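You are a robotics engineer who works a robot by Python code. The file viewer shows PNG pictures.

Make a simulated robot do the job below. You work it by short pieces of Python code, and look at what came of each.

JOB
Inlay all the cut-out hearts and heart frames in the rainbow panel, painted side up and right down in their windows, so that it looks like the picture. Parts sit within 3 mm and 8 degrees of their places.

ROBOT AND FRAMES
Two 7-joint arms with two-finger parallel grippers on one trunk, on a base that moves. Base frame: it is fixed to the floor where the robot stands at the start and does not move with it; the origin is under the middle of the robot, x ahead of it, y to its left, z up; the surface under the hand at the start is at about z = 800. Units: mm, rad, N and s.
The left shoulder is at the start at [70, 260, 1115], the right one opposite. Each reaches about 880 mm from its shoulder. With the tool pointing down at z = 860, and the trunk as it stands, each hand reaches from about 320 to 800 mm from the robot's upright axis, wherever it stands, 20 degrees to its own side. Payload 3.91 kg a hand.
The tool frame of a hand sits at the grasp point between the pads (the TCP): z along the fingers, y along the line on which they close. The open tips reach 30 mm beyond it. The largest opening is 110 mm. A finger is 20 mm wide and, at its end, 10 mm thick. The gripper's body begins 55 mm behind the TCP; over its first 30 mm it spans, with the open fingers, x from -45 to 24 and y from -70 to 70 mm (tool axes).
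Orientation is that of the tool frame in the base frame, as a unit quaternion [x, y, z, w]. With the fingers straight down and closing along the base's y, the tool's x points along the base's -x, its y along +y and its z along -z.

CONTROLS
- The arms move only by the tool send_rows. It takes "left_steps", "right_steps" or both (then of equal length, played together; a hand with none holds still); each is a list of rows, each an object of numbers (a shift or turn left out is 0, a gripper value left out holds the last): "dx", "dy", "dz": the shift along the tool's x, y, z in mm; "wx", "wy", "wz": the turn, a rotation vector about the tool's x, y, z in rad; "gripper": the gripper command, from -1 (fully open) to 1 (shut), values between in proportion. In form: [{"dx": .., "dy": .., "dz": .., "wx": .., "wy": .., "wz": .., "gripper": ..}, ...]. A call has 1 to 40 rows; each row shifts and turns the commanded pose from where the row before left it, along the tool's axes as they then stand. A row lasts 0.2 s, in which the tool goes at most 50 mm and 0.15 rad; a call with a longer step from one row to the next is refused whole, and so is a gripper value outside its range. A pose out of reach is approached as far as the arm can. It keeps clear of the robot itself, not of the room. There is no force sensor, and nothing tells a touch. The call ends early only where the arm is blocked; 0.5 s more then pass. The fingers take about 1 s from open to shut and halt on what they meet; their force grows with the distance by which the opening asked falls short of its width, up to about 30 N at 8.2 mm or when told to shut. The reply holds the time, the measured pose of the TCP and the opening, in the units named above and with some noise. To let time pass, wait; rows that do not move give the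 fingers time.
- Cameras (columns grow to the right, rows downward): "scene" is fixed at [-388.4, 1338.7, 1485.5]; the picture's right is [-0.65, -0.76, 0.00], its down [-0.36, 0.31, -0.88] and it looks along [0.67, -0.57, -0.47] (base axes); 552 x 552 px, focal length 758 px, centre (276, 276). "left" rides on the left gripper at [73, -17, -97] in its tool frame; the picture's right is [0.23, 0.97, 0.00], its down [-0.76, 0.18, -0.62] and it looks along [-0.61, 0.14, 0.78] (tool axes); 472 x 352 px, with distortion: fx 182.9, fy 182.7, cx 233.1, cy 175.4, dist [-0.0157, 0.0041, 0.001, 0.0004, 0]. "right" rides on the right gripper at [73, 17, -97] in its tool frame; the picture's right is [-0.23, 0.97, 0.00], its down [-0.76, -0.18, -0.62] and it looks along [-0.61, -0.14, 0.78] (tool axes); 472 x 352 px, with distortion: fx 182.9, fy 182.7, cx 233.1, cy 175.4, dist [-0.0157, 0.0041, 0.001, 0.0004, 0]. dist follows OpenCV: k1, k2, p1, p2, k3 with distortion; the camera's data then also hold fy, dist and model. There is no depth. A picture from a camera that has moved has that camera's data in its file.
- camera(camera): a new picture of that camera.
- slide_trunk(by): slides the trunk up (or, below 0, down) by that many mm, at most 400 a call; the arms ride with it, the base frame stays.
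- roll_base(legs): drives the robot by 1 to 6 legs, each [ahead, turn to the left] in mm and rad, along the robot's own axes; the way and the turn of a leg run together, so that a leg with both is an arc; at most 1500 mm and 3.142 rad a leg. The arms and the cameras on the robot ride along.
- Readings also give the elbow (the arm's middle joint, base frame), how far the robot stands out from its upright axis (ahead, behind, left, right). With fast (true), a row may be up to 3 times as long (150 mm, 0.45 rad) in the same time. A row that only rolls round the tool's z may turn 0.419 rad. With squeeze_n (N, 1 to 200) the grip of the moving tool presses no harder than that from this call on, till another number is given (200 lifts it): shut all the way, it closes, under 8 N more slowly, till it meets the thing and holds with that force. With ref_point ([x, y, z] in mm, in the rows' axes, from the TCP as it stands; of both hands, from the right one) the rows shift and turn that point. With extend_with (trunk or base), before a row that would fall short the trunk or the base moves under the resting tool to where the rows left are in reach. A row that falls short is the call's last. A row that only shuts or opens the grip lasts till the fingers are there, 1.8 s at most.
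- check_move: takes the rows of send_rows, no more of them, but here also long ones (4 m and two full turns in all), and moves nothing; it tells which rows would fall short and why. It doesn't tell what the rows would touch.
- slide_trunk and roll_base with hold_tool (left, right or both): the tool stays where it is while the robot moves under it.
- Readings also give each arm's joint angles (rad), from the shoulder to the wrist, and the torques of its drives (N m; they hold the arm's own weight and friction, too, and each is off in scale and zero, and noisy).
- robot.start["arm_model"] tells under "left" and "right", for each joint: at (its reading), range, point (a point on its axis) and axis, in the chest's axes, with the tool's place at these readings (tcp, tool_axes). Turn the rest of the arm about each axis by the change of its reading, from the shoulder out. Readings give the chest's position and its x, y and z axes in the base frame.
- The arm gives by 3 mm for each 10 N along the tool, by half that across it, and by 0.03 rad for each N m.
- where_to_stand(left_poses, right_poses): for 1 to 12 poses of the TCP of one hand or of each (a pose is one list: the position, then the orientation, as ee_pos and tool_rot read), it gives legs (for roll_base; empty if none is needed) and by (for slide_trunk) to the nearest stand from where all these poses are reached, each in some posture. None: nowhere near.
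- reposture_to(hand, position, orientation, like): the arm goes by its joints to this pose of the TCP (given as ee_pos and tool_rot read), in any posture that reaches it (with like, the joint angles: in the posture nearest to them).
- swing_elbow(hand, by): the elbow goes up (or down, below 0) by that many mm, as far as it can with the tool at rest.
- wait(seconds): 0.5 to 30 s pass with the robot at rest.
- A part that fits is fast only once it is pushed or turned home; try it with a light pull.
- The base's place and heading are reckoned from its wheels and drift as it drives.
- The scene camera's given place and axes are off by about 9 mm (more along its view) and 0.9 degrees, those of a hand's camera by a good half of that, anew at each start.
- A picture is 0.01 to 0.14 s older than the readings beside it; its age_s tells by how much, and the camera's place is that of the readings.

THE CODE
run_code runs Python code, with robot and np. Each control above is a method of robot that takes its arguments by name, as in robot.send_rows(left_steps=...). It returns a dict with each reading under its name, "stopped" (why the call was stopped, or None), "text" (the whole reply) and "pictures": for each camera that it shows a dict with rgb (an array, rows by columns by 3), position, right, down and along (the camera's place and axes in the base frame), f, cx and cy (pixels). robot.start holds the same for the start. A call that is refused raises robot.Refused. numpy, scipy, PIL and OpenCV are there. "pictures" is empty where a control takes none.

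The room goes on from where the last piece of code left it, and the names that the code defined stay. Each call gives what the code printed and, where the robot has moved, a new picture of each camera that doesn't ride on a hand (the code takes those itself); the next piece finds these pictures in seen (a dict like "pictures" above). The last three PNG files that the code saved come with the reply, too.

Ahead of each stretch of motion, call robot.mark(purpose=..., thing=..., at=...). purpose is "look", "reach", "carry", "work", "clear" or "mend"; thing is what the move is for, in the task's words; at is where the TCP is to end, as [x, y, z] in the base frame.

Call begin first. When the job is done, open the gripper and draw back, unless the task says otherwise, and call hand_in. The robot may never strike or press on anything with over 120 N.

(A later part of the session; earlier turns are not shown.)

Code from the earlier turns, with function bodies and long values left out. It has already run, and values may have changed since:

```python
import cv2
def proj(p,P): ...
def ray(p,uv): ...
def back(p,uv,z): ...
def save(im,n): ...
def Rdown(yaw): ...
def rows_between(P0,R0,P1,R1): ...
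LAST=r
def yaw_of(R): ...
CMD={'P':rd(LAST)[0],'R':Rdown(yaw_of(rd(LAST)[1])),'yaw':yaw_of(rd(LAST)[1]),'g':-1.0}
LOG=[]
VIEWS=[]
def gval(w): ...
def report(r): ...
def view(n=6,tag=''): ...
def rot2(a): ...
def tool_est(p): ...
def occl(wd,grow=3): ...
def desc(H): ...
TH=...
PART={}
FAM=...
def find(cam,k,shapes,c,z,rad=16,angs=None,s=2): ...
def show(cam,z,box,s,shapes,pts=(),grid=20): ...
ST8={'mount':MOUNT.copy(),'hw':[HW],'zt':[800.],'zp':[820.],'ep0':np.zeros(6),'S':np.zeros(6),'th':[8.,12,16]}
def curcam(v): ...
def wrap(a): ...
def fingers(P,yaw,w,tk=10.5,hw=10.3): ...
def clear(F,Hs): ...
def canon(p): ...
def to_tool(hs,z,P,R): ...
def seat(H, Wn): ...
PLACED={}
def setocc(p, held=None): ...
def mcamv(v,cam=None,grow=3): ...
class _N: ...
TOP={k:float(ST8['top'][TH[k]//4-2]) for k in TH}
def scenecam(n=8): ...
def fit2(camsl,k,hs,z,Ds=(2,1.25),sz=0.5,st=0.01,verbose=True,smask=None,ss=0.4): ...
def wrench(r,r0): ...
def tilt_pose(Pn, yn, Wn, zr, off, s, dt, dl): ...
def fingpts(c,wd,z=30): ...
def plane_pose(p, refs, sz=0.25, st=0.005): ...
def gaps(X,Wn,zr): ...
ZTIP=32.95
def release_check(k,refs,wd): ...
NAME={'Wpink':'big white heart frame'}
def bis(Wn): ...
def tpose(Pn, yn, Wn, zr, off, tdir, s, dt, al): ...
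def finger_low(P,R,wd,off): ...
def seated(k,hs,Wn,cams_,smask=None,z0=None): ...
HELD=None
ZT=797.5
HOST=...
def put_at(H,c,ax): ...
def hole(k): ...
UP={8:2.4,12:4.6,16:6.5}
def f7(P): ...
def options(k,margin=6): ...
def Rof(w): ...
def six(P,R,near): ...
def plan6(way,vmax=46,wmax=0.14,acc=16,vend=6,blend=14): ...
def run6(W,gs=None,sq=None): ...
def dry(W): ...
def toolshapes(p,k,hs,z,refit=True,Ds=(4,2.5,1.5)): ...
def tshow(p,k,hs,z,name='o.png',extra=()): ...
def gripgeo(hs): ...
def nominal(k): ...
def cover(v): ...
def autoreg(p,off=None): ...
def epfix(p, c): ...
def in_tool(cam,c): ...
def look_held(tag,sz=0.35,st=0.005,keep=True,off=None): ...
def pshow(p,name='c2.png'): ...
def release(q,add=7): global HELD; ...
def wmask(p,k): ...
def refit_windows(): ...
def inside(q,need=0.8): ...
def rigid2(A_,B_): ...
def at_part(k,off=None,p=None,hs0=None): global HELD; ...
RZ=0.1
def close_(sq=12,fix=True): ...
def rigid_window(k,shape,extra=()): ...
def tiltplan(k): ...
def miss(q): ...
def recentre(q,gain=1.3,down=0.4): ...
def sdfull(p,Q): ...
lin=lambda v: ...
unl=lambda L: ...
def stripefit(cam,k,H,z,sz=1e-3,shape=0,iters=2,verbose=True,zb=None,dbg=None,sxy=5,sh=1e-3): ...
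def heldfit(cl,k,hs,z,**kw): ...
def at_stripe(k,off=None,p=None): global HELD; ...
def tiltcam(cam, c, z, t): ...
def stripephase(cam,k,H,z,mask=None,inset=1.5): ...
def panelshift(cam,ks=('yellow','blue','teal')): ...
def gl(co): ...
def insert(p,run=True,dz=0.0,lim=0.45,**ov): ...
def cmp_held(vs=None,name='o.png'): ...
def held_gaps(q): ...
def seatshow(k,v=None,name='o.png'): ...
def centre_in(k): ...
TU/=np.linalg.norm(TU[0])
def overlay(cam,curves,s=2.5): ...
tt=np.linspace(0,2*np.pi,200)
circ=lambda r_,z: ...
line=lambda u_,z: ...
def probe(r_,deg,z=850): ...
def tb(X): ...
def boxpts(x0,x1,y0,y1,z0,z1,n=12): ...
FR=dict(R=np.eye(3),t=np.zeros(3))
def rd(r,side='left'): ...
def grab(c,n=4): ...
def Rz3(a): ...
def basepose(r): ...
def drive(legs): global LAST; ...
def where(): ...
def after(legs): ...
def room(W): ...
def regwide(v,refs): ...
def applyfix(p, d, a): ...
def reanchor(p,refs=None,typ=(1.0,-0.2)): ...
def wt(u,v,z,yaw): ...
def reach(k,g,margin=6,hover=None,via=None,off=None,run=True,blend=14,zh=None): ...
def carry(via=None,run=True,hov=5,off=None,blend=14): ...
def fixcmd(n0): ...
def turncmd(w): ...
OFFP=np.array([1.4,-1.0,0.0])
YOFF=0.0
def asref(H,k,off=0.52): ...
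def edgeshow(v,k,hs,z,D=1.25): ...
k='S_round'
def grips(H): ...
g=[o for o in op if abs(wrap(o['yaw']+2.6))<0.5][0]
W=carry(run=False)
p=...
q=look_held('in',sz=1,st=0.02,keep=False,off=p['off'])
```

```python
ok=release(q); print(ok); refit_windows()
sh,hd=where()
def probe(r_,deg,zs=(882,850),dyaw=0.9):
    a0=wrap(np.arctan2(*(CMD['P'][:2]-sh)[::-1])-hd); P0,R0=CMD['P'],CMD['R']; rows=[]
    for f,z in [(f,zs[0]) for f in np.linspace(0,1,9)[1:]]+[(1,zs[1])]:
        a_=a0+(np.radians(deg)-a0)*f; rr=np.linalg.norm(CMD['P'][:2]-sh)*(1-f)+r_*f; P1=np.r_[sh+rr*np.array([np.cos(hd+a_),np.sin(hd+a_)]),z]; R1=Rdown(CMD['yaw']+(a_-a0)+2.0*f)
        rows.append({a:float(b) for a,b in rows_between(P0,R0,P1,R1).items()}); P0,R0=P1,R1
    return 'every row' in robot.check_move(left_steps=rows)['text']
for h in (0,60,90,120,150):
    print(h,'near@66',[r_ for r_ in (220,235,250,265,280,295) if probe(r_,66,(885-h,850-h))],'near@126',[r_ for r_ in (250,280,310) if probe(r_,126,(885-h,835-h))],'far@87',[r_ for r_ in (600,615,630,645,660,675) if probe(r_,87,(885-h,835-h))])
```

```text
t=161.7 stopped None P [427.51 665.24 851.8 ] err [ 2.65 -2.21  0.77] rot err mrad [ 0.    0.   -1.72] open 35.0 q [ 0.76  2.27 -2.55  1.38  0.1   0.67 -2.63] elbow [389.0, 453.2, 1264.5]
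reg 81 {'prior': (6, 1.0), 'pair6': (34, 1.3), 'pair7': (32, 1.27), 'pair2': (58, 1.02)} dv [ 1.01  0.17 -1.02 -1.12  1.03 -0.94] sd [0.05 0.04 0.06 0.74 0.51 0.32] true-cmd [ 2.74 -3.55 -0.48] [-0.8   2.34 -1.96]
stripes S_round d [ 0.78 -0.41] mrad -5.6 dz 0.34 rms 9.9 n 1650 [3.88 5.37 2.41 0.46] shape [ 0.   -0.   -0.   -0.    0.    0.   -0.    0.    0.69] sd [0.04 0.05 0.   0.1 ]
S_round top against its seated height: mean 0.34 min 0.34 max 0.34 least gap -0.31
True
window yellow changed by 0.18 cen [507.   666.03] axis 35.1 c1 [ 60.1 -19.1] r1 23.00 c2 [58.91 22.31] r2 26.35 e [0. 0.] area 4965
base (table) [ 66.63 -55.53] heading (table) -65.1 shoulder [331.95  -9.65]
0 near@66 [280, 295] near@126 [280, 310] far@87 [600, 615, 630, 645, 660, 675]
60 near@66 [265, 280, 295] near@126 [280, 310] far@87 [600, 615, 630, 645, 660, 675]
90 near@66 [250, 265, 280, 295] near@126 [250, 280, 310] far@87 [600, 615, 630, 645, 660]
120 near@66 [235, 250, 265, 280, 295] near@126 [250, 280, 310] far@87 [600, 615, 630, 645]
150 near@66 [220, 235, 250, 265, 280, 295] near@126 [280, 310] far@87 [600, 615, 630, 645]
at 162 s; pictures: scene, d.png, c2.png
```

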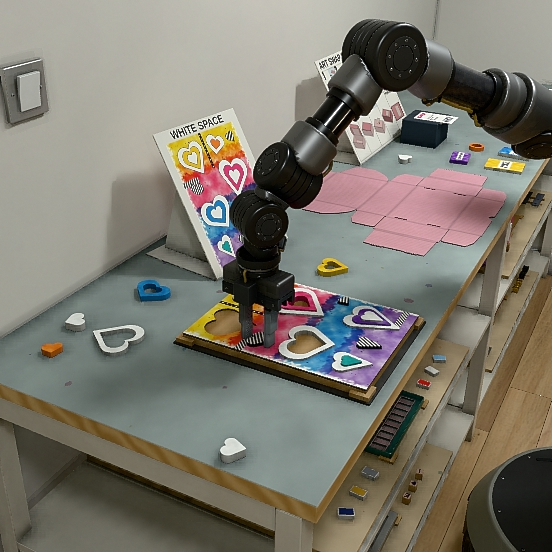

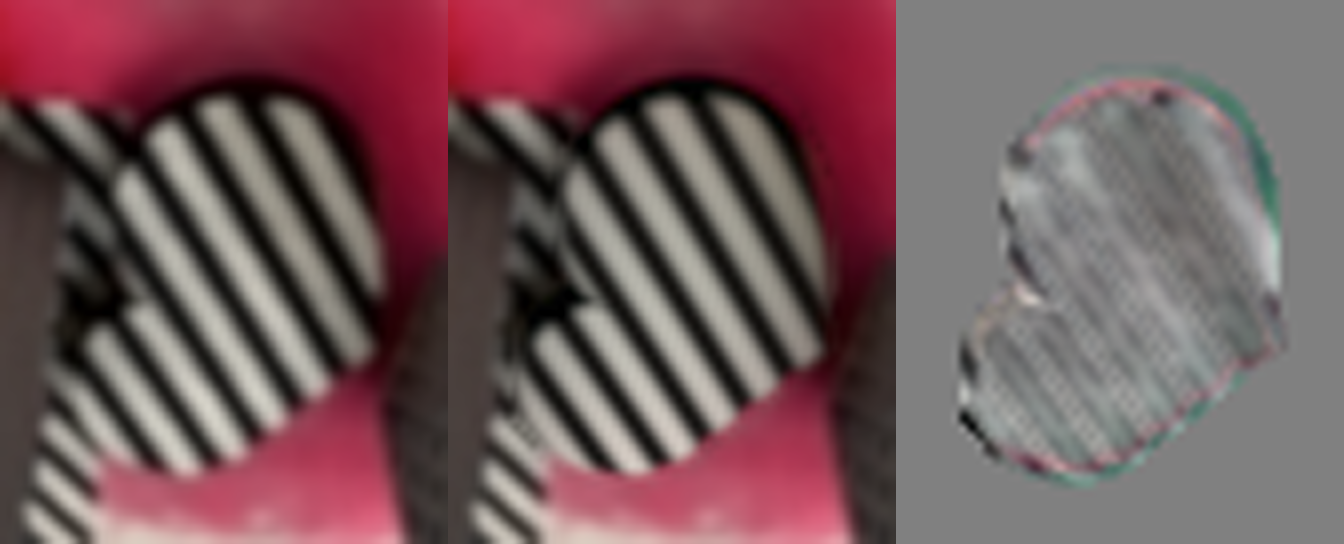

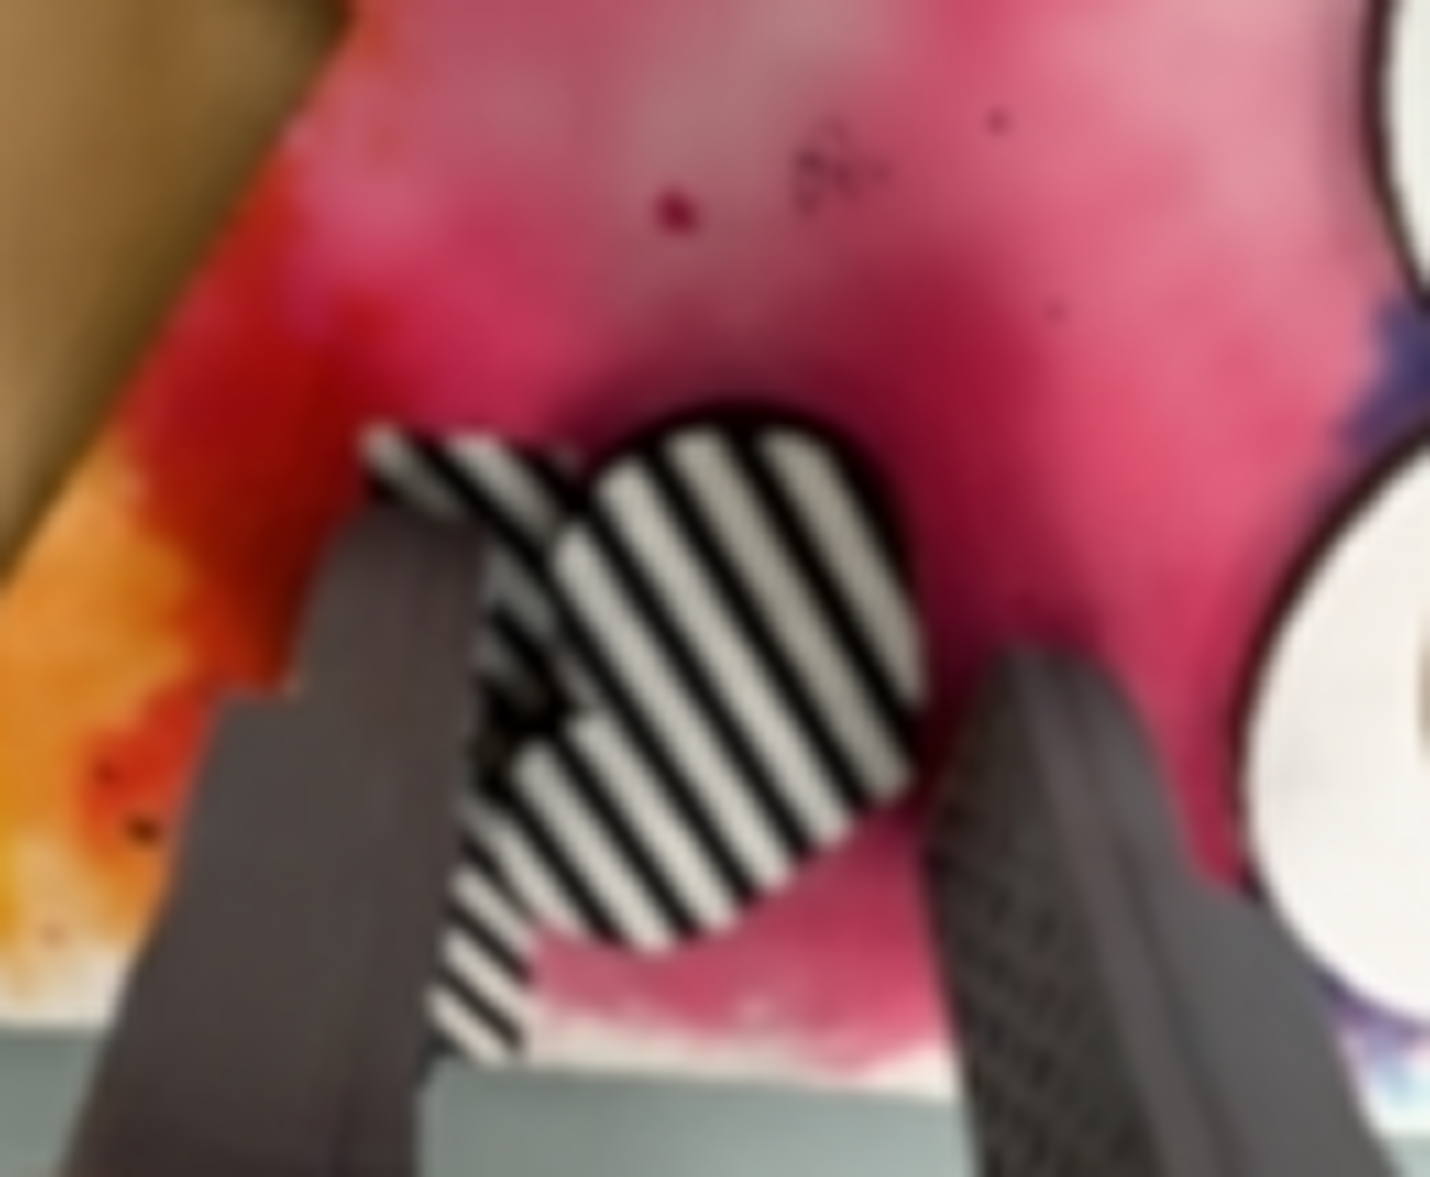

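```python
ring=np.c_[(np.c_[60+290*np.cos(tt),625+290*np.sin(tt)])@TU,np.zeros(200)]
gu,gv_=np.meshgrid(np.arange(-230,351,40),np.arange(580,960,40)); G=np.c_[np.c_[gu.ravel(),gv_.ravel()]@TU,np.zeros(gu.size)]; res=[]
for i,v in enumerate(VIEWS):
    try: cu=curcam(i)
    except Exception: continue
    o=cu['position']; f_=(ZT-o[2])/(G[:,2]-o[2]); T_=tb(o+(G-o)*f_[:,None]); free=(T_[:,0]<400)|(T_[:,1]>748); dd=(G-o)@cu['along']>0.5*np.linalg.norm(G-o,axis=1)
    uv=np.nan_to_num(proj(cu,G)); ins=dd&(uv[:,0]>0)&(uv[:,0]<471)&(uv[:,1]>0)&(uv[:,1]<351); m=occl(v['open']); ok_=ins.copy(); ok_[ins]=m[uv[ins,1].astype(int),uv[ins,0].astype(int)]==0
    res.append((int((ok_&free).sum()),i,v['tag']))
res.sort(reverse=True); print(len(G),res[:8])
save(np.vstack([np.hstack([overlay(curcam(i),[(ring,(255,0,0))],1.6) for _,i,_t in res[j:j+2]]) for j in (0,2)]),'o.png')
print([kk for kk in robot.start], [kk for kk in robot.start['pictures']])
save(np.hstack([overlay(robot.start['pictures'][c_],[(ring,(255,0,0))],1.6) for c_ in robot.start['pictures'] if c_!='scene']),'c.png')
```

```text
150 [(45, 30, 'Worange gripped'), (45, 29, 'Worange down'), (24, 3, 'Wpink hover'), (15, 25, 'pink gripped'), (15, 24, 'pink down'), (10, 37, 'S_long hover'), (9, 5, 'Wpink gripped'), (8, 4, 'Wpink down')]
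['stopped', 'text', 'time', 'left_ee_pos', 'left_tool_rot', 'left_opening', 'left_joint angles', 'left_joint torques', 'left_elbow', 'right_ee_pos', 'right_tool_rot', 'right_opening', 'right_joint angles', 'right_joint torques', 'right_elbow', 'trunk travel left (down, up)', 'robot x, y, heading', 'stands out', 'chest position', 'chest axes', 'pictures', 'arm_model'] ['scene', 'right', 'left']
at 162 s; pictures: o.png, c.png
```

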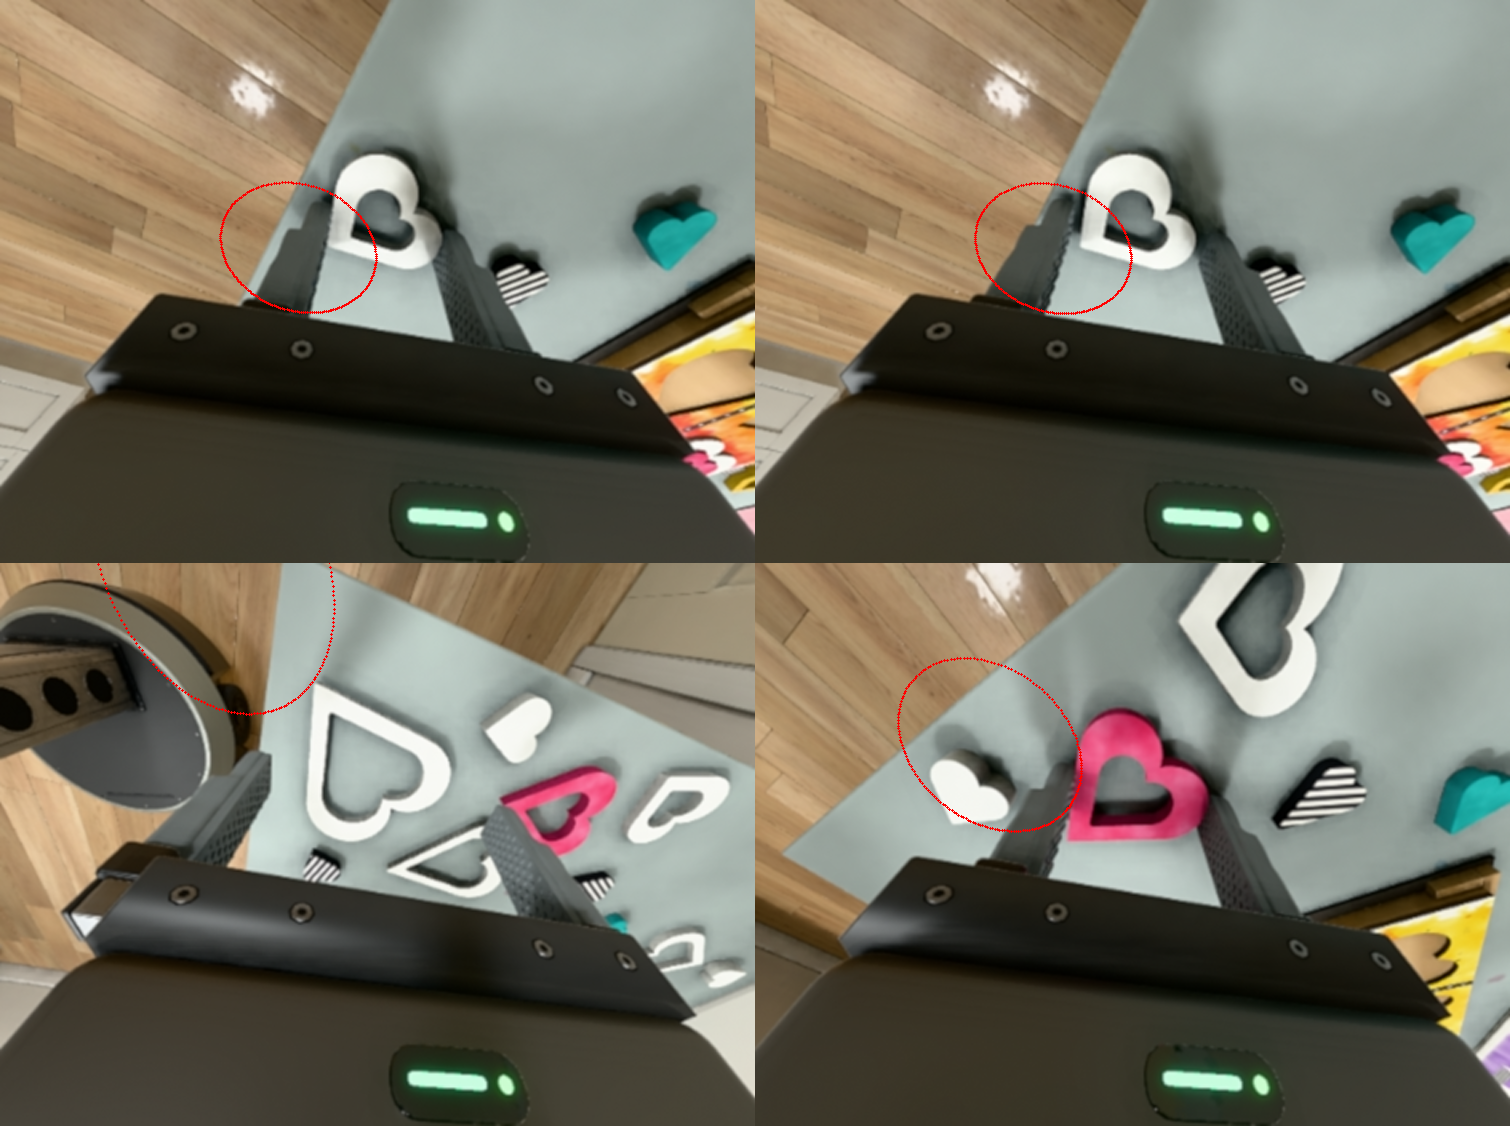

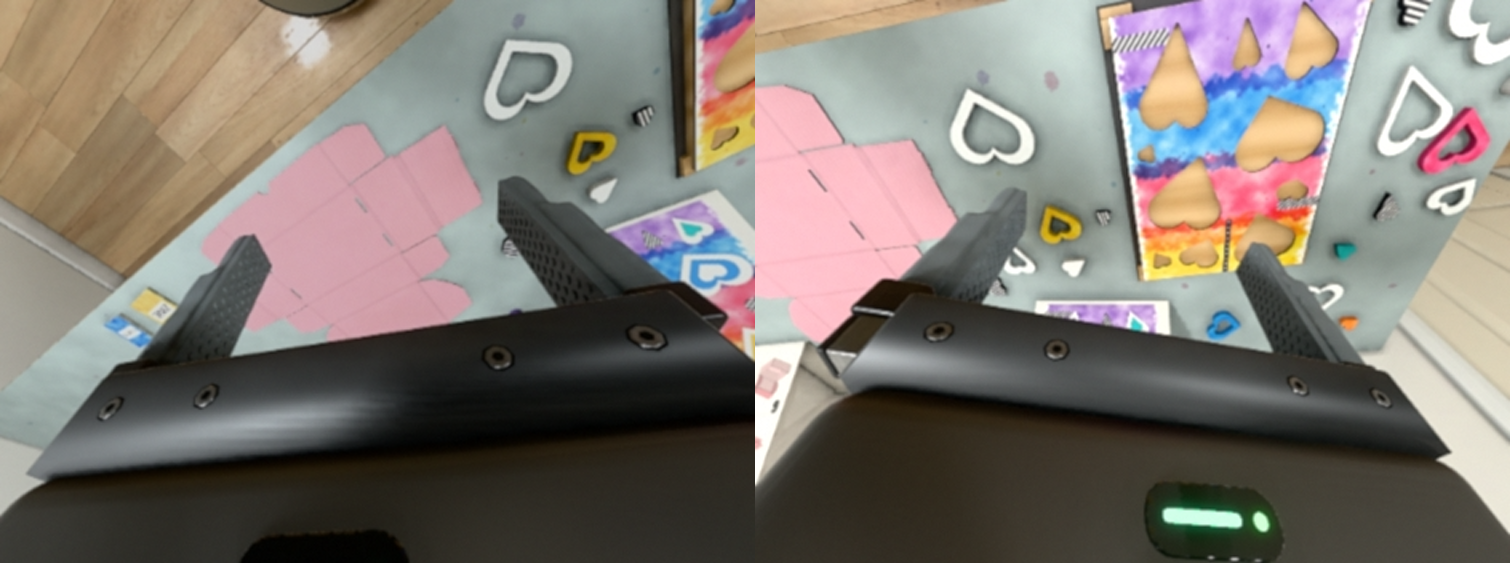

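```python
scn=scenecam(4); print('leg foot',tb(back(scn,np.array([[941/2,882/2]]),0.)))
b0=np.array([-187.7,235.1]); h0=-0.891; ta=np.linspace(0,2*np.pi,60)
wheel=lambda y_:np.c_[(np.c_[85*np.cos(ta),np.full(60,y_)])@rot2(h0).T+b0,85+85*np.sin(ta)]
im=overlay(curcam(3),[(wheel(270),(255,0,0)),(wheel(300),(0,255,0)),(wheel(329),(0,0,255))],6)[100:900,500:1300]; save(im,'c.png')
def f7s(P,shT,hT):
    hd_=np.radians(hT+21.3); d=np.array(P[:2])-np.array(shT,float)@TU; a=wrap(np.arctan2(d[1],d[0])-hd_); return 2.87-a-hd_+0.18*(a>1.0)+(np.hypot(*d)-400)*0.0009
def holeguess(k):
    if k not in HOST or HOST[k] in PLACED: return hole(k)[0]
    hs=PART[HOST[k]]; d,a,_,_=seat(hs[0],holeguess(HOST[k])); return hs[1].moved(d,a,hs[0].cen())
S3=((320,555),-89); S4=((323,-275),-89)
for kk in ['H4','Wyellow','yellow','H1','blue','H2','orange']:
    H=PART[kk][0]; Wn=holeguess(kk); d,a,cl,rm=seat(H,Wn); print(kk,'play %.2f rms %.2f'%(cl,rm),desc(H))
    for i,g in enumerate(grips(H)):
        Pp=rot2(a)@(g['P']-H.cen())+H.cen()+d; f0=f7s(g['P'],*(S4 if kk=='H4' else S3)); f1=f7s(Pp,*S3); y=g['yaw']+2*np.pi*np.round(-(g['yaw']+f0)/(2*np.pi)); y1=y+a; y1+=2*np.pi*np.round(-(y1+f1)/(2*np.pi))
        obst=[(q_,v['hs'][0]) for q_,v in PLACED.items() if FAM[q_]!=FAM[kk]]
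        print('  ',i,'%s side'%('tip ' if Rdown(y)[:2,0]@bis(H)>0 else 'lobe'),'yaw %.2f -> %.2f q7 %.1f -> %.1f w %.1f foot %.0f/%.0f'%(y,y1,y+f0,y1+f1,g['w'],g['foot'],g['Ls']),'table %.1f %s'%clear(fingers(g['P'],y,g['w']+12),[(q_,PART[q_][0]) for q_ in PART if q_!=kk]),'panel %.1f %s'%clear(fingers(Pp,y1,g['w']+7),obst),end=' '); room([np.r_[g['P'],z_,y,0,0] for z_ in (835,880)])
```

```text
leg foot [[ 435.05 -479.7 ]]
H4 play 0.52 rms 0.00 cen [ 914. -255.] axis -180.0 c1 [30.25 -9.96] r1 11.43 c2 [29.96  8.55] r2 10.39 e [0. 0.] area 1041
   0 lobe side yaw -0.68 -> -3.69 q7 2.5 -> -0.6 w 36.0 foot 18/30 table 99.0  panel 38.1 Worange room: card 556 wall 210
   1 tip  side yaw -3.83 -> -0.54 q7 -0.6 -> 2.6 w 36.0 foot 18/30 table 99.0  panel 38.2 Worange room: card 567 wall 198
   2 tip  side yaw -2.52 -> -5.53 q7 0.7 -> -2.4 w 37.1 foot 19/29 table 99.0  panel 45.1 Wblue room: card 548 wall 178
   3 lobe side yaw -5.66 -> -2.38 q7 -2.5 -> 0.8 w 37.1 foot 19/29 table 99.0  panel 45.1 Wblue room: card 549 wall 220
Wyellow play 0.45 rms 0.18 cen [599.66 827.61] axis -155.8 c1 [ 59.38 -18.84] r1 22.55 c2 [58.78 22.39] r2 25.89 e [0. 0.] area 4840
   0 lobe side yaw -0.25 -> -3.20 q7 2.6 -> -0.2 w 80.2 foot 32/58 table 38.4 H2 panel 31.9 Worange room: card 190 wall 119
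   1 tip  side yaw -3.40 -> -0.06 q7 -0.6 -> 2.9 w 80.2 foot 32/58 table 38.4 H2 panel 32.2 Worange room: card 190 wall 75
   2 tip  side yaw -1.93 -> -4.88 q7 0.9 -> -1.9 w 77.9 foot 29/57 table 29.7 H2 panel 14.2 S_round room: card 214 wall 111
   3 lobe side yaw -5.07 -> -1.74 q7 -2.3 -> 1.3 w 77.9 foot 29/57 table 29.8 H2 panel 14.3 S_round room: card 192 wall 111
yellow play 0.46 rms 0.16 cen [563.78 364.59] axis 30.9 c1 [ 41.94 -13.35] r1 15.76 c2 [40.74 15.6 ] r2 18.31 e [0. 0.] area 2388
   0 lobe side yaw -3.28 -> -3.21 q7 0.2 -> -0.2 w 55.9 foot 22/41 table 99.0  panel 37.7 Worange room: card 112 wall 276
   1 tip  side yaw -6.42 -> -0.07 q7 -2.9 -> 2.9 w 55.9 foot 22/41 table 99.0  panel 37.9 Worange room: card 121 wall 323
   2 tip  side yaw -4.95 -> -4.88 q7 -1.4 -> -1.9 w 55.1 foot 20/40 table 99.0  panel 23.2 S_round room: card 96 wall 312
   3 lobe side yaw -1.80 -> -1.74 q7 1.7 -> 1.3 w 55.1 foot 20/40 table 99.0  panel 23.2 S_round room: card 96 wall 312
H1 play 0.24 rms 0.24 cen [251.52 851.72] axis 36.8 c1 [23.53 -7.44] r1 8.94 c2 [23.21  8.94] r2 10.39 e [0. 0.] area 767
   0 lobe side yaw -3.18 -> -3.26 q7 -1.2 -> -0.3 w 31.9 foot 12/23 table 99.0  panel 43.0 Worange room: card 444 wall 389
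   1 tip  side yaw -0.04 -> -0.12 q7 1.9 -> 2.9 w 31.9 foot 12/23 table 99.0  panel 43.3 Worange room: card 455 wall 436
   2 tip  side yaw -4.84 -> -4.93 q7 -2.9 -> -1.9 w 31.0 foot 11/23 table 99.0  panel 31.6 S_round room: card 432 wall 424
   3 lobe side yaw -1.70 -> -1.79 q7 0.3 -> 1.2 w 31.0 foot 11/23 table 99.0  panel 31.7 S_round room: card 432 wall 424
blue play 1.19 rms 0.33 cen [704.67 695.46] axis -74.7 c1 [ 36.2  -14.51] r1 18.72 c2 [40.45 18.42] r2 19.92 e [0. 0.] area 2814
   0 lobe side yaw -5.33 -> -3.35 q7 -2.2 -> -0.3 w 62.9 foot 11/34 table 99.0  panel 29.2 S_round room: card 40 wall 61
   1 tip  side yaw -2.19 -> -0.21 q7 1.0 -> 2.8 w 62.9 foot 11/34 table 99.0  panel 29.3 S_round room: card 42 wall 37
   2 tip  side yaw -0.41 -> -4.72 q7 2.7 -> -1.6 w 56.0 foot 11/40 table 94.4 Wyellow panel 16.1 Wteal room: card 46 wall 75
   3 lobe side yaw -3.55 -> -1.57 q7 -0.4 -> 1.5 w 56.0 foot 11/40 table 94.4 Wyellow panel 16.1 Wteal room: card 46 wall 42
H2 play 1.22 rms 0.27 cen [684.67 861.03] axis -105.4 c1 [20.69 -7.79] r1 10.21 c2 [22.66 10.43] r2 11.41 e [0. 0.] area 883
   0 lobe side yaw -5.82 -> -3.29 q7 -2.9 -> -0.3 w 35.2 foot 7/20 table 36.3 Wyellow panel 36.6 Wteal room: card 200 wall 24
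   1 tip  side yaw -2.68 -> -0.15 q7 0.2 -> 2.9 w 35.2 foot 7/20 table 36.4 Wyellow panel 36.6 Wteal room: card 200 wall -21
   2 tip  side yaw -0.93 -> -4.69 q7 1.9 -> -1.6 w 31.3 foot 7/22 table 4.3 Wyellow panel 26.6 Wteal room: card 219 wall 20
   3 lobe side yaw -4.08 -> -1.55 q7 -1.2 -> 1.5 w 31.3 foot 7/22 table 4.3 Wyellow panel 26.6 Wteal room: card 184 wall 20
orange play 1.09 rms 0.17 cen [635.28 930.72] axis -33.1 c1 [19.94 -7.24] r1 8.05 c2 [16.58  6.63] r2 9.55 e [0. 0.] area 574
   0 lobe side yaw -4.46 -> -3.98 q7 -1.7 -> -0.8 w 25.6 foot 8/20 table 55.1 Wyellow panel 16.7 Wpink room: card 250 wall 37
   1 tip  side yaw -1.31 -> -0.84 q7 1.4 -> 2.4 w 25.6 foot 8/20 table 55.3 Wyellow panel 16.6 Wpink room: card 298 wall 37
   2 tip  side yaw 0.37 -> -5.44 q7 3.1 -> -2.2 w 28.4 foot 6/15 table 36.0 H2 panel 12.0 S_left room: card 281 wall 53
   3 lobe side yaw -2.77 -> -2.30 q7 -0.0 -> 0.9 w 28.4 foot 6/15 table 35.9 H2 panel 12.2 S_left room: card 281 wall 6
at 162 s; pictures: c.png
```

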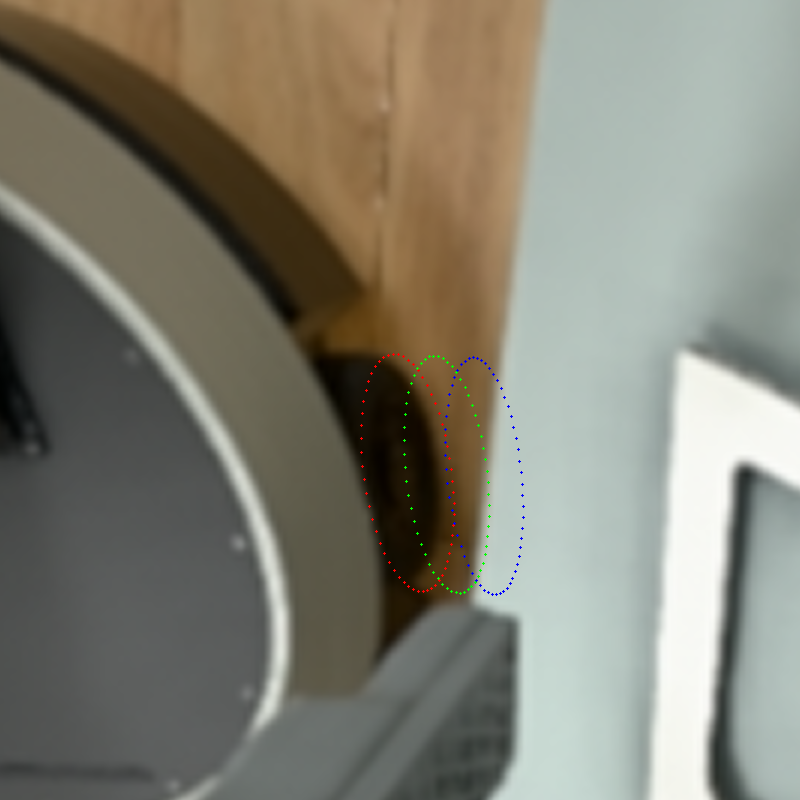

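```python
for px in [(3,68),(43,58),(47,112),(10,125),(18,75),(41,110)]:
    d_=ray(scn,np.array([px],float))[0]; o=scn['position']; X=o+d_*(1043-tb(o)[0])/tb(d_)[0]; print('switch',px,tb(X),X[2])
def before(legs,P,yaw):
    p1,h=basepose(LAST); b0=b_=(FR['R']@p1+FR['t'])[:2]; h0=h=h+yaw_of(FR['R']@Rdown(0))
    for d_,t_ in legs:
        for i in range(20): b_=b_+d_/20*np.array([np.cos(h+t_/40),np.sin(h+t_/40)]); h+=t_/20
    return b0+rot2(h0-h)@(np.array(P[:2])-b_),yaw+h0-h
k='H4'; g=[o for o in grips(PART[k][0]) if abs(wrap(o['yaw']+3.83))<0.2][0]; g['yaw']=-3.83+wrap(g['yaw']+3.83); print(g,tb(g['P']))
legs=[[15,-0.423],[130,0]]; Pb,yb=before(legs,g['P']+np.array([-15,8])@TU,g['yaw']); print(tb(Pb),yb)
P_=CMD['P']; W=plan6([(P_[0],P_[1],884,CMD['yaw']),wt(690,40,890,-3.8),(Pb[0],Pb[1],890,yb)],blend=[14,70],vend=10); print(np.c_[tb(W),W[:,2:4]],dry(W))
if 'every row' in dry(W) and room(W)>30:
    robot.mark(purpose='reach',thing=NAME[k],at=[float(g['P'][0]),float(g['P'][1]),837.]); run6(W,[gval(50) if i>2 else None for i in range(len(W))])
    Wd=after(legs); room(Wd); print(tb(Wd[::5]))
```

```text
switch (3, 68) [1043.    545.99] 1228.738343844218
switch (43, 58) [1043.    460.48] 1228.7555349975937
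switch (47, 112) [1043.    466.72] 1141.4604368703926
switch (10, 125) [1043.    549.15] 1140.1973069712972
switch (18, 75) [1043.    518.13] 1212.6722449310269
switch (41, 110) [1043.    479.49] 1147.85072113684
{'side': 0, 'sg': -1, 'P': array([ 913.95, -258.93]), 'yaw': np.float64(-3.8260546775246667), 'w': np.float64(35.9646826637461), 'foot': np.float64(17.792577220947965), 'Ls': np.float64(29.72550154747405), 'off': np.float64(-2.4498408543269323)} [ 757.44 -573.27]
[ 828.47 -113.1 ] -3.4030546775246666
[[ 638.31  467.5   860.19   -4.46]
 [ 639.36  458.83  880.61   -4.45]
 [ 644.07  419.83  884.67   -4.39]
 [ 649.34  376.26  885.28   -4.32]
 [ 654.61  332.69  885.89   -4.25]
 [ 659.88  289.12  886.5    -4.18]
 [ 665.15  245.55  887.12   -4.12]
 [ 670.59  202.    887.72   -4.05]
 [ 676.99  158.58  888.31   -3.98]
 [ 685.2   115.48  888.86   -3.91]
 [ 695.83   72.91  889.36   -3.84]
 [ 710.77   31.68  889.76   -3.76]
 [ 732.61   -6.2   889.99   -3.68]
 [ 761.58  -39.15  890.     -3.59]
 [ 791.03  -71.7   890.     -3.51]
 [ 812.15  -95.05  890.     -3.45]
 [ 823.99 -108.15  890.     -3.42]
 [ 828.47 -113.1   890.     -3.4 ]] every row is in reach
room: card 52 wall 107
t=165.8 stopped None P [815.85 193.66 888.7 ] err [ 2.9  -1.94 -1.3 ] rot err mrad [ 6.21  1.21 -1.69] open 50.1 q [-0.5   2.27 -0.43  1.64 -0.51  0.53 -0.65] elbow [609.8, 231.5, 1306.3]
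after: base [  71.38 -200.05] heading -89.4 shoulder [ 332.15 -267.12] TCP [ 742.44 -565.27] largest base u 71
room: card 110 wall 109
[[ 827.39 -129.88]
 [ 816.69 -213.25]
 [ 797.25 -295.01]
 [ 769.28 -374.27]
 [ 741.05 -441.78]
 [ 741.42 -474.28]
 [ 741.78 -506.77]
 [ 742.15 -539.27]]
at 166 s; pictures: scene
```

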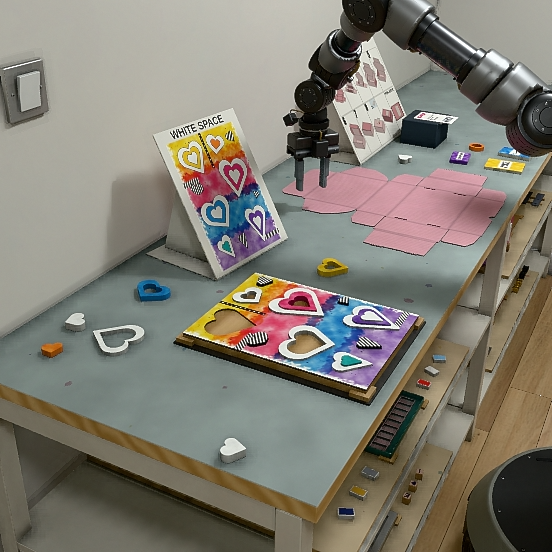

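```python
r=drive(legs); n_drive=len(LOG)-1
p=view(10,'H4 above'); setocc(p,None); ST8['v',p['id']]=np.r_[0,0,0,0,0,0.]; cu=curcam(p['id'])
save(cv2.resize(p['rgb'],None,fx=2.5,fy=2.5,interpolation=cv2.INTER_CUBIC),'c.png')
hs_,sc_=find(mcamv(p['id']),k,PART[k],PART[k][0].cen(),TOP[k],rad=25); hs_,x,obs=fit2([mcamv(p['id'])],k,hs_,TOP[k],Ds=(3,1.5),sz=1,st=0.002); print(desc(hs_[0]),sc_)
cc=hs_[0].cen(); save(show(cu,TOP[k],(cc[0]-40,cc[0]+40,cc[1]-40,cc[1]+40),12,[(hs_[0],TOP[k],(255,0,0))],[]),'o.png')
```

```text
t=168.7 stopped None P [ 900.31 -258.83  887.9 ] err [ 1.1  -7.29 -2.1 ] rot err mrad [ 4.44  0.56 -1.97] open 50.1 q [-0.5   2.26 -0.43  1.65 -0.51  0.53 -0.65] elbow [728.7, -142.4, 1306.0]
base (table) [  74.24 -197.8 ] heading (table) -89.2 shoulder [ 335.21 -264.1 ]
fit2 H4 d [ 1.15 -1.06] ang mrad 0.9 dz -1.40 tilt mrad [0.17 0.04] n [127] sd [0.14 0.09 5.76 0.45 1.99 1.99]
cen [ 916.65 -252.56] axis -179.9 c1 [30.25 -9.96] r1 11.43 c2 [29.96  8.55] r2 10.39 e [0. 0.] area 1041 0.45861858
at 169 s; pictures: scene, c.png, o.png
```

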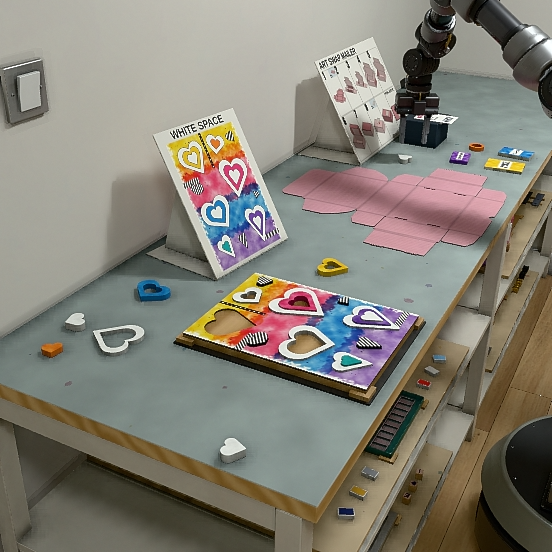

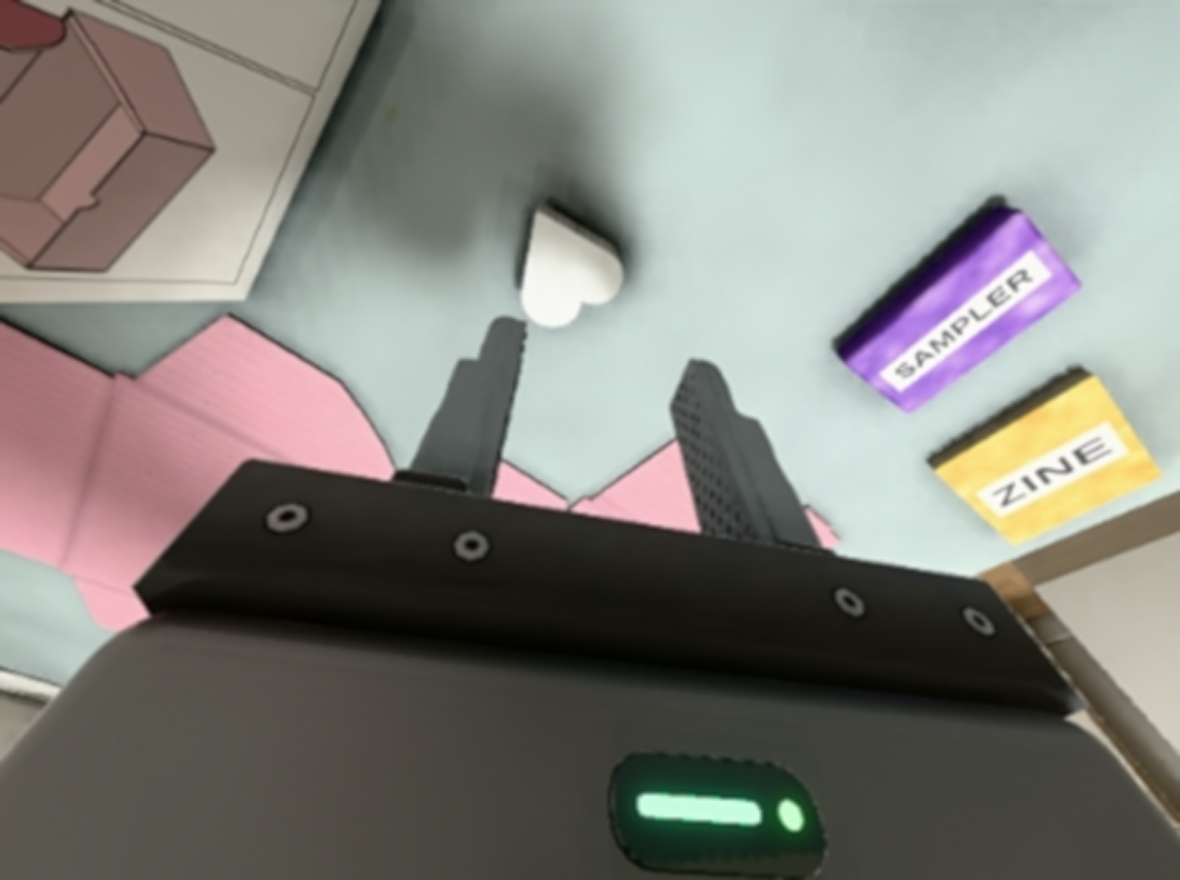

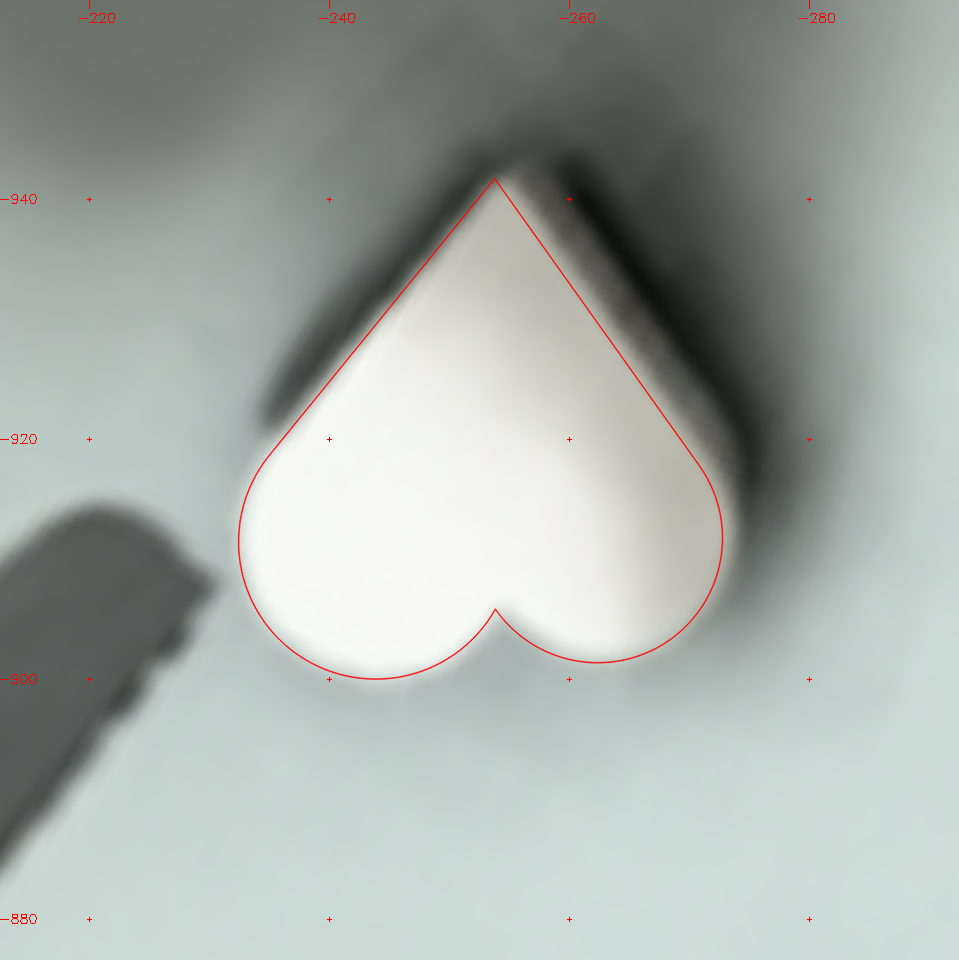

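```python
def at_solid(k,off=None,p=None):
    global HELD
    off=OFFP if off is None else off
    p=view(10,k+' down') if p is None else p; P=CMD['P']+off; hs,z=to_tool(PART[k],TOP[k],P,Rdown(CMD['yaw']+YOFF)); rz=P[2]-(tool_est(p)[0][2]+RZ); z1=z+0.6*rz
    hs=[asref(hs[0],k)]; hs,x,obs=fit2([canon(p)],k,hs,z1,Ds=(4,2.5,1.5),sz=1e-3,st=1e-5)
    _,x,_=fit2([canon(p)],k,hs,z1,sz=2,st=0.002); L=np.sqrt(hs[0].area()); ss=np.hypot(0.25,25/L); dz=0.6*rz+x[3]*0.4**2/(0.4**2+ss**2)
    print('part higher than planned: by readings %.2f, by size %.2f, taken %.2f'%(rz,0.6*rz+x[3],dz)); z+=dz
    hs,x,obs=fit2([canon(p)],k,hs,z,Ds=(1.5,1.25),sz=1e-3,st=1e-5); free=toolshapes(p,k,[hs[0].copy()],z,Ds=(1.5,)); print('free shape against the opening',seat(free[0],hole(k)[0])[2:])
    gripgeo(hs); save(edgeshow(p,k,hs,z),'o.png'); HELD=dict(k=k,hs=hs,z=z,dz=dz); return p
def descend(k,g,off,margin=6):
    T=np.r_[g['P'],ZT+ZTIP+UP[TH[k]]]-off; W=plan6([(T[0],T[1],T[2]+24,g['yaw']),(T[0],T[1],T[2],g['yaw'])],blend=9); print(W[:,:4],dry(W))
    robot.mark(purpose='reach',thing=NAME[k],at=[float(a) for a in T+off]); run6(W,[gval(g['w']+2*margin)]*len(W))
PART[k]=[hs_[0].moved(np.array([-0.4,0.3]),0)]; g=[o for o in grips(PART[k][0]) if abs(wrap(o['yaw']+3.83))<0.2][0]; g['yaw']=-3.83+wrap(g['yaw']+3.83)
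offp=cu['P']-CMD['P']; offp[2]=-1.4; print(offp); descend(k,g,offp,7); p=at_solid(k,offp)
```

```text
[ 1.26 -8.17 -1.4 ]
[[ 902.78 -250.74  883.72   -3.82]
 [ 912.1  -248.65  866.84   -3.82]
 [ 914.94 -248.02  850.4    -3.83]
 [ 914.94 -248.02  841.53   -3.83]
 [ 914.94 -248.02  838.35   -3.83]] every row is in reach
t=170.1 stopped None P [ 916.79 -253.67  836.1 ] err [ 1.85 -5.65 -2.25] rot err mrad [4.44 0.55 0.09] open 50.1 q [-0.65  2.19 -0.36  1.56 -0.46  0.49 -0.67] elbow [750.7, -146.2, 1265.0]
fit2 H4 d [-2.72  1.01] ang mrad -3.1 dz 0.00 tilt mrad [ 0. -0.] n [128] sd [0.05 0.05 4.36 0.   0.01 0.01]
fit2 H4 d [-0.18 -0.04] ang mrad -0.1 dz 0.36 tilt mrad [ 0.48 -0.15] n [127] sd [0.15 0.06 4.33 0.29 1.97 1.97]
part higher than planned: by readings 1.44, by size 1.22, taken 0.93
fit2 H4 d [-0.03 -0.01] ang mrad 0.0 dz 0.00 tilt mrad [ 0. -0.] n [127] sd [0.05 0.05 4.35 0.   0.01 0.01]
part H4 d [-0.  0.] ang mrad -0.1 dz 0.00 tilt mrad [ 0. -0.] n 129 rms px 0.14
   0 128 / 150 rms 0.15 cen [-0.27 -2.15] axis 39.1 c1 [ 30.52 -10.07] r1 11.46 c2 [30.01  8.46] r2 10.35 e [0. 0.] area 1044
free shape against the opening (np.float64(0.4977798251351834), np.float64(0.08387499110240554))
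grip centre off [-2.75  1.01] yaw off -0.003 width 36.0
at 170 s; pictures: scene, o.png
```

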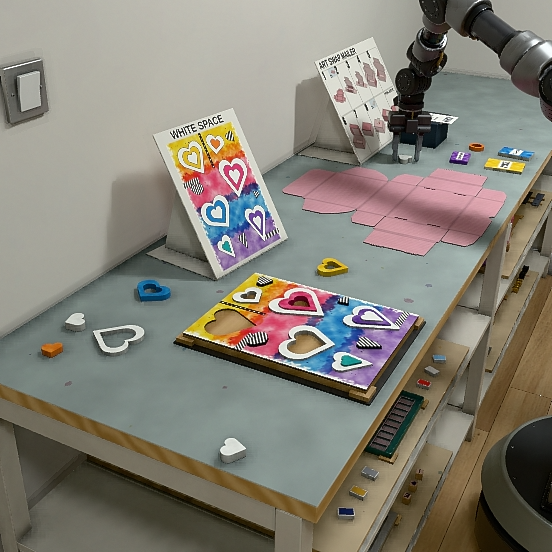

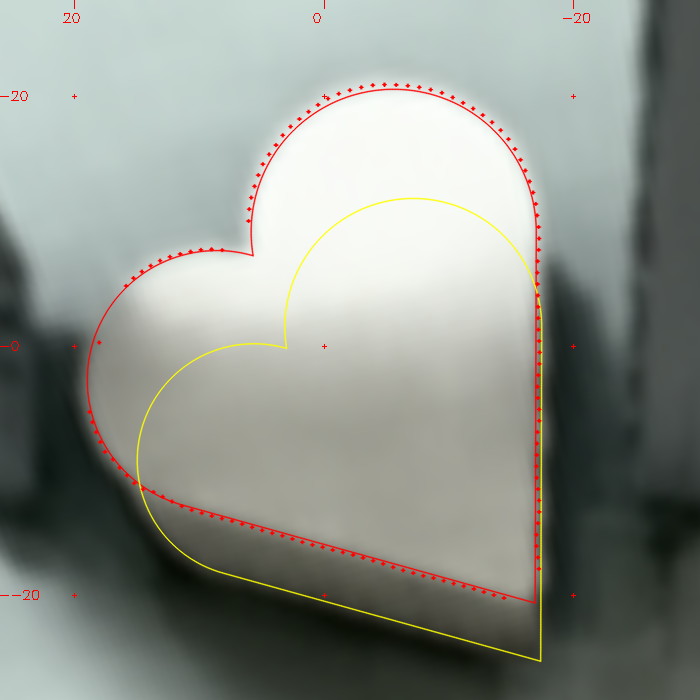

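```python
p=close_(fix=False); pg=p; print('yaw off / centre',gripgeo(HELD['hs'])['P'])
def trunk(by):
    global LAST
    z0=LAST['trunk travel left (down, up)'][1]; r=robot.slide_trunk(by=by); CMD['P']=CMD['P']+[0,0,z0-r['trunk travel left (down, up)'][1]]; LAST=r; LOG.append((dict(CMD),r)); report(r); print(r['trunk travel left (down, up)'],r['chest position']); return r
HELD['yaw1']=-0.54; Pn,yn,cl,sd_=nominal(k); print(Pn,tb(Pn),yn,cl)
assert abs(HELD['w']-35.5)<1.5
robot.mark(purpose='carry',thing=NAME[k],at=[float(a) for a in Pn-[0,0,5]]); r=trunk(115)
legs=[[-825,0]]; Pb,yb=before(legs,Pn[:2]+np.array([8,-14])@TU,yn); print(tb(Pb),yb)
W=plan6([(Pb[0],Pb[1],893,yb)],vend=10); print(np.c_[tb(W),W[:,2:4]][::3],dry(W))
```

```text
t=171.4 stopped None P [ 915.59 -252.37  836.7 ] err [ 0.64 -4.36 -1.65] rot err mrad [2.55 1.22 0.09] open 35.2 q [-0.66  2.19 -0.36  1.55 -0.46  0.49 -0.67] elbow [748.4, -145.5, 1265.6]
fit2 H4 d [0.91 0.16] ang mrad -0.8 dz 0.19 tilt mrad [ 1.05 -0.26] n [66] sd [0.18 0.18 7.49 0.31 2.88 2.99]
grip centre off [-1.83  0.66] yaw off -0.001 width 36.0
fingertips above underside 5.38
grip centre off [-1.83  0.66] yaw off -0.001 width 36.0
yaw off / centre [-1.83  0.66]
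[474.22 532.74 861.93] [635.36 324.06] -0.5439983181571693 0.5200000000050379
t=173.4 stopped None P [ 916.79 -254.37  951.6 ] err [ 1.85 -6.35 -1.75] rot err mrad [2.55 1.22 0.09] open 35.2 q [-0.65  2.19 -0.36  1.55 -0.46  0.5  -0.67] elbow [746.0, -150.9, 1376.0]
[-740.0, 200.0] [132.9, -158.3, 1227.8]
[ 655.19 -514.85] -0.5439983181571693
[[ 761.39 -563.04  952.82   -3.8 ]
 [ 750.38 -558.04  946.62   -3.46]
 [ 736.96 -551.95  939.06   -3.05]
 [ 723.53 -545.86  931.5    -2.64]
 [ 710.11 -539.77  923.93   -2.23]
 [ 696.68 -533.68  916.37   -1.81]
 [ 683.26 -527.59  908.81   -1.4 ]
 [ 669.83 -521.49  901.25   -0.99]
 [ 657.67 -515.98  894.4    -0.62]] every row is in reach
at 173 s; pictures: scene
```

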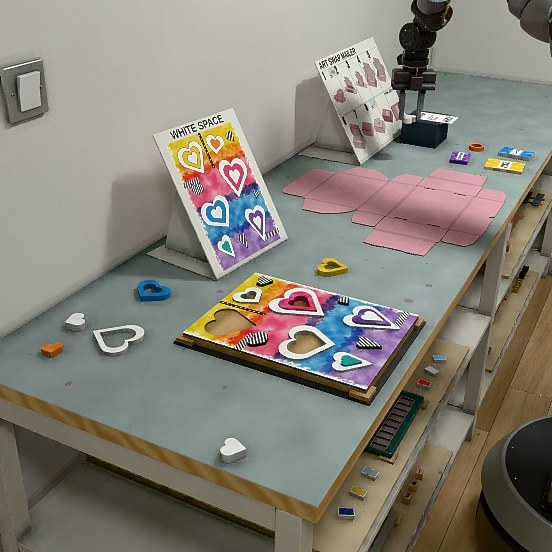

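```python
run6(W); Wd=after(legs); 
if room(Wd)>40:
    r=drive(legs); n_drive=len(LOG)-1
    p=view(8,'stand 3'); setocc(p,dict(HELD)); save(cv2.resize(p['rgb'],None,fx=2.5,fy=2.5,interpolation=cv2.INTER_CUBIC),'c.png')
```

```text
t=179.2 stopped None P [ 799.66 -246.6   891.3 ] err [ 2.2  -4.95 -1.7 ] rot err mrad [ 4.39  0.86 -0.97] open 35.2 q [-0.54  1.76  0.04  1.93 -1.05 -0.01  2.62] elbow [768.4, -46.4, 1273.4]
after: base [ 62.39 627.33] heading -89.2 shoulder [323.36 561.07] TCP [643.36 310.06] largest base u 74
room: card 118 wall 315
t=183.7 stopped None P [487.08 512.46 891.5 ] err [-1.59 -2.18 -1.5 ] rot err mrad [ 3.01  3.31 -5.75] open 35.2 q [-0.54  1.76  0.04  1.93 -1.05 -0.02  2.62] elbow [459.6, 713.8, 1277.4]
base (table) [ 63.16 622.65] heading (table) -89.5 shoulder [323.74 554.85]
at 184 s; pictures: scene, c.png
```

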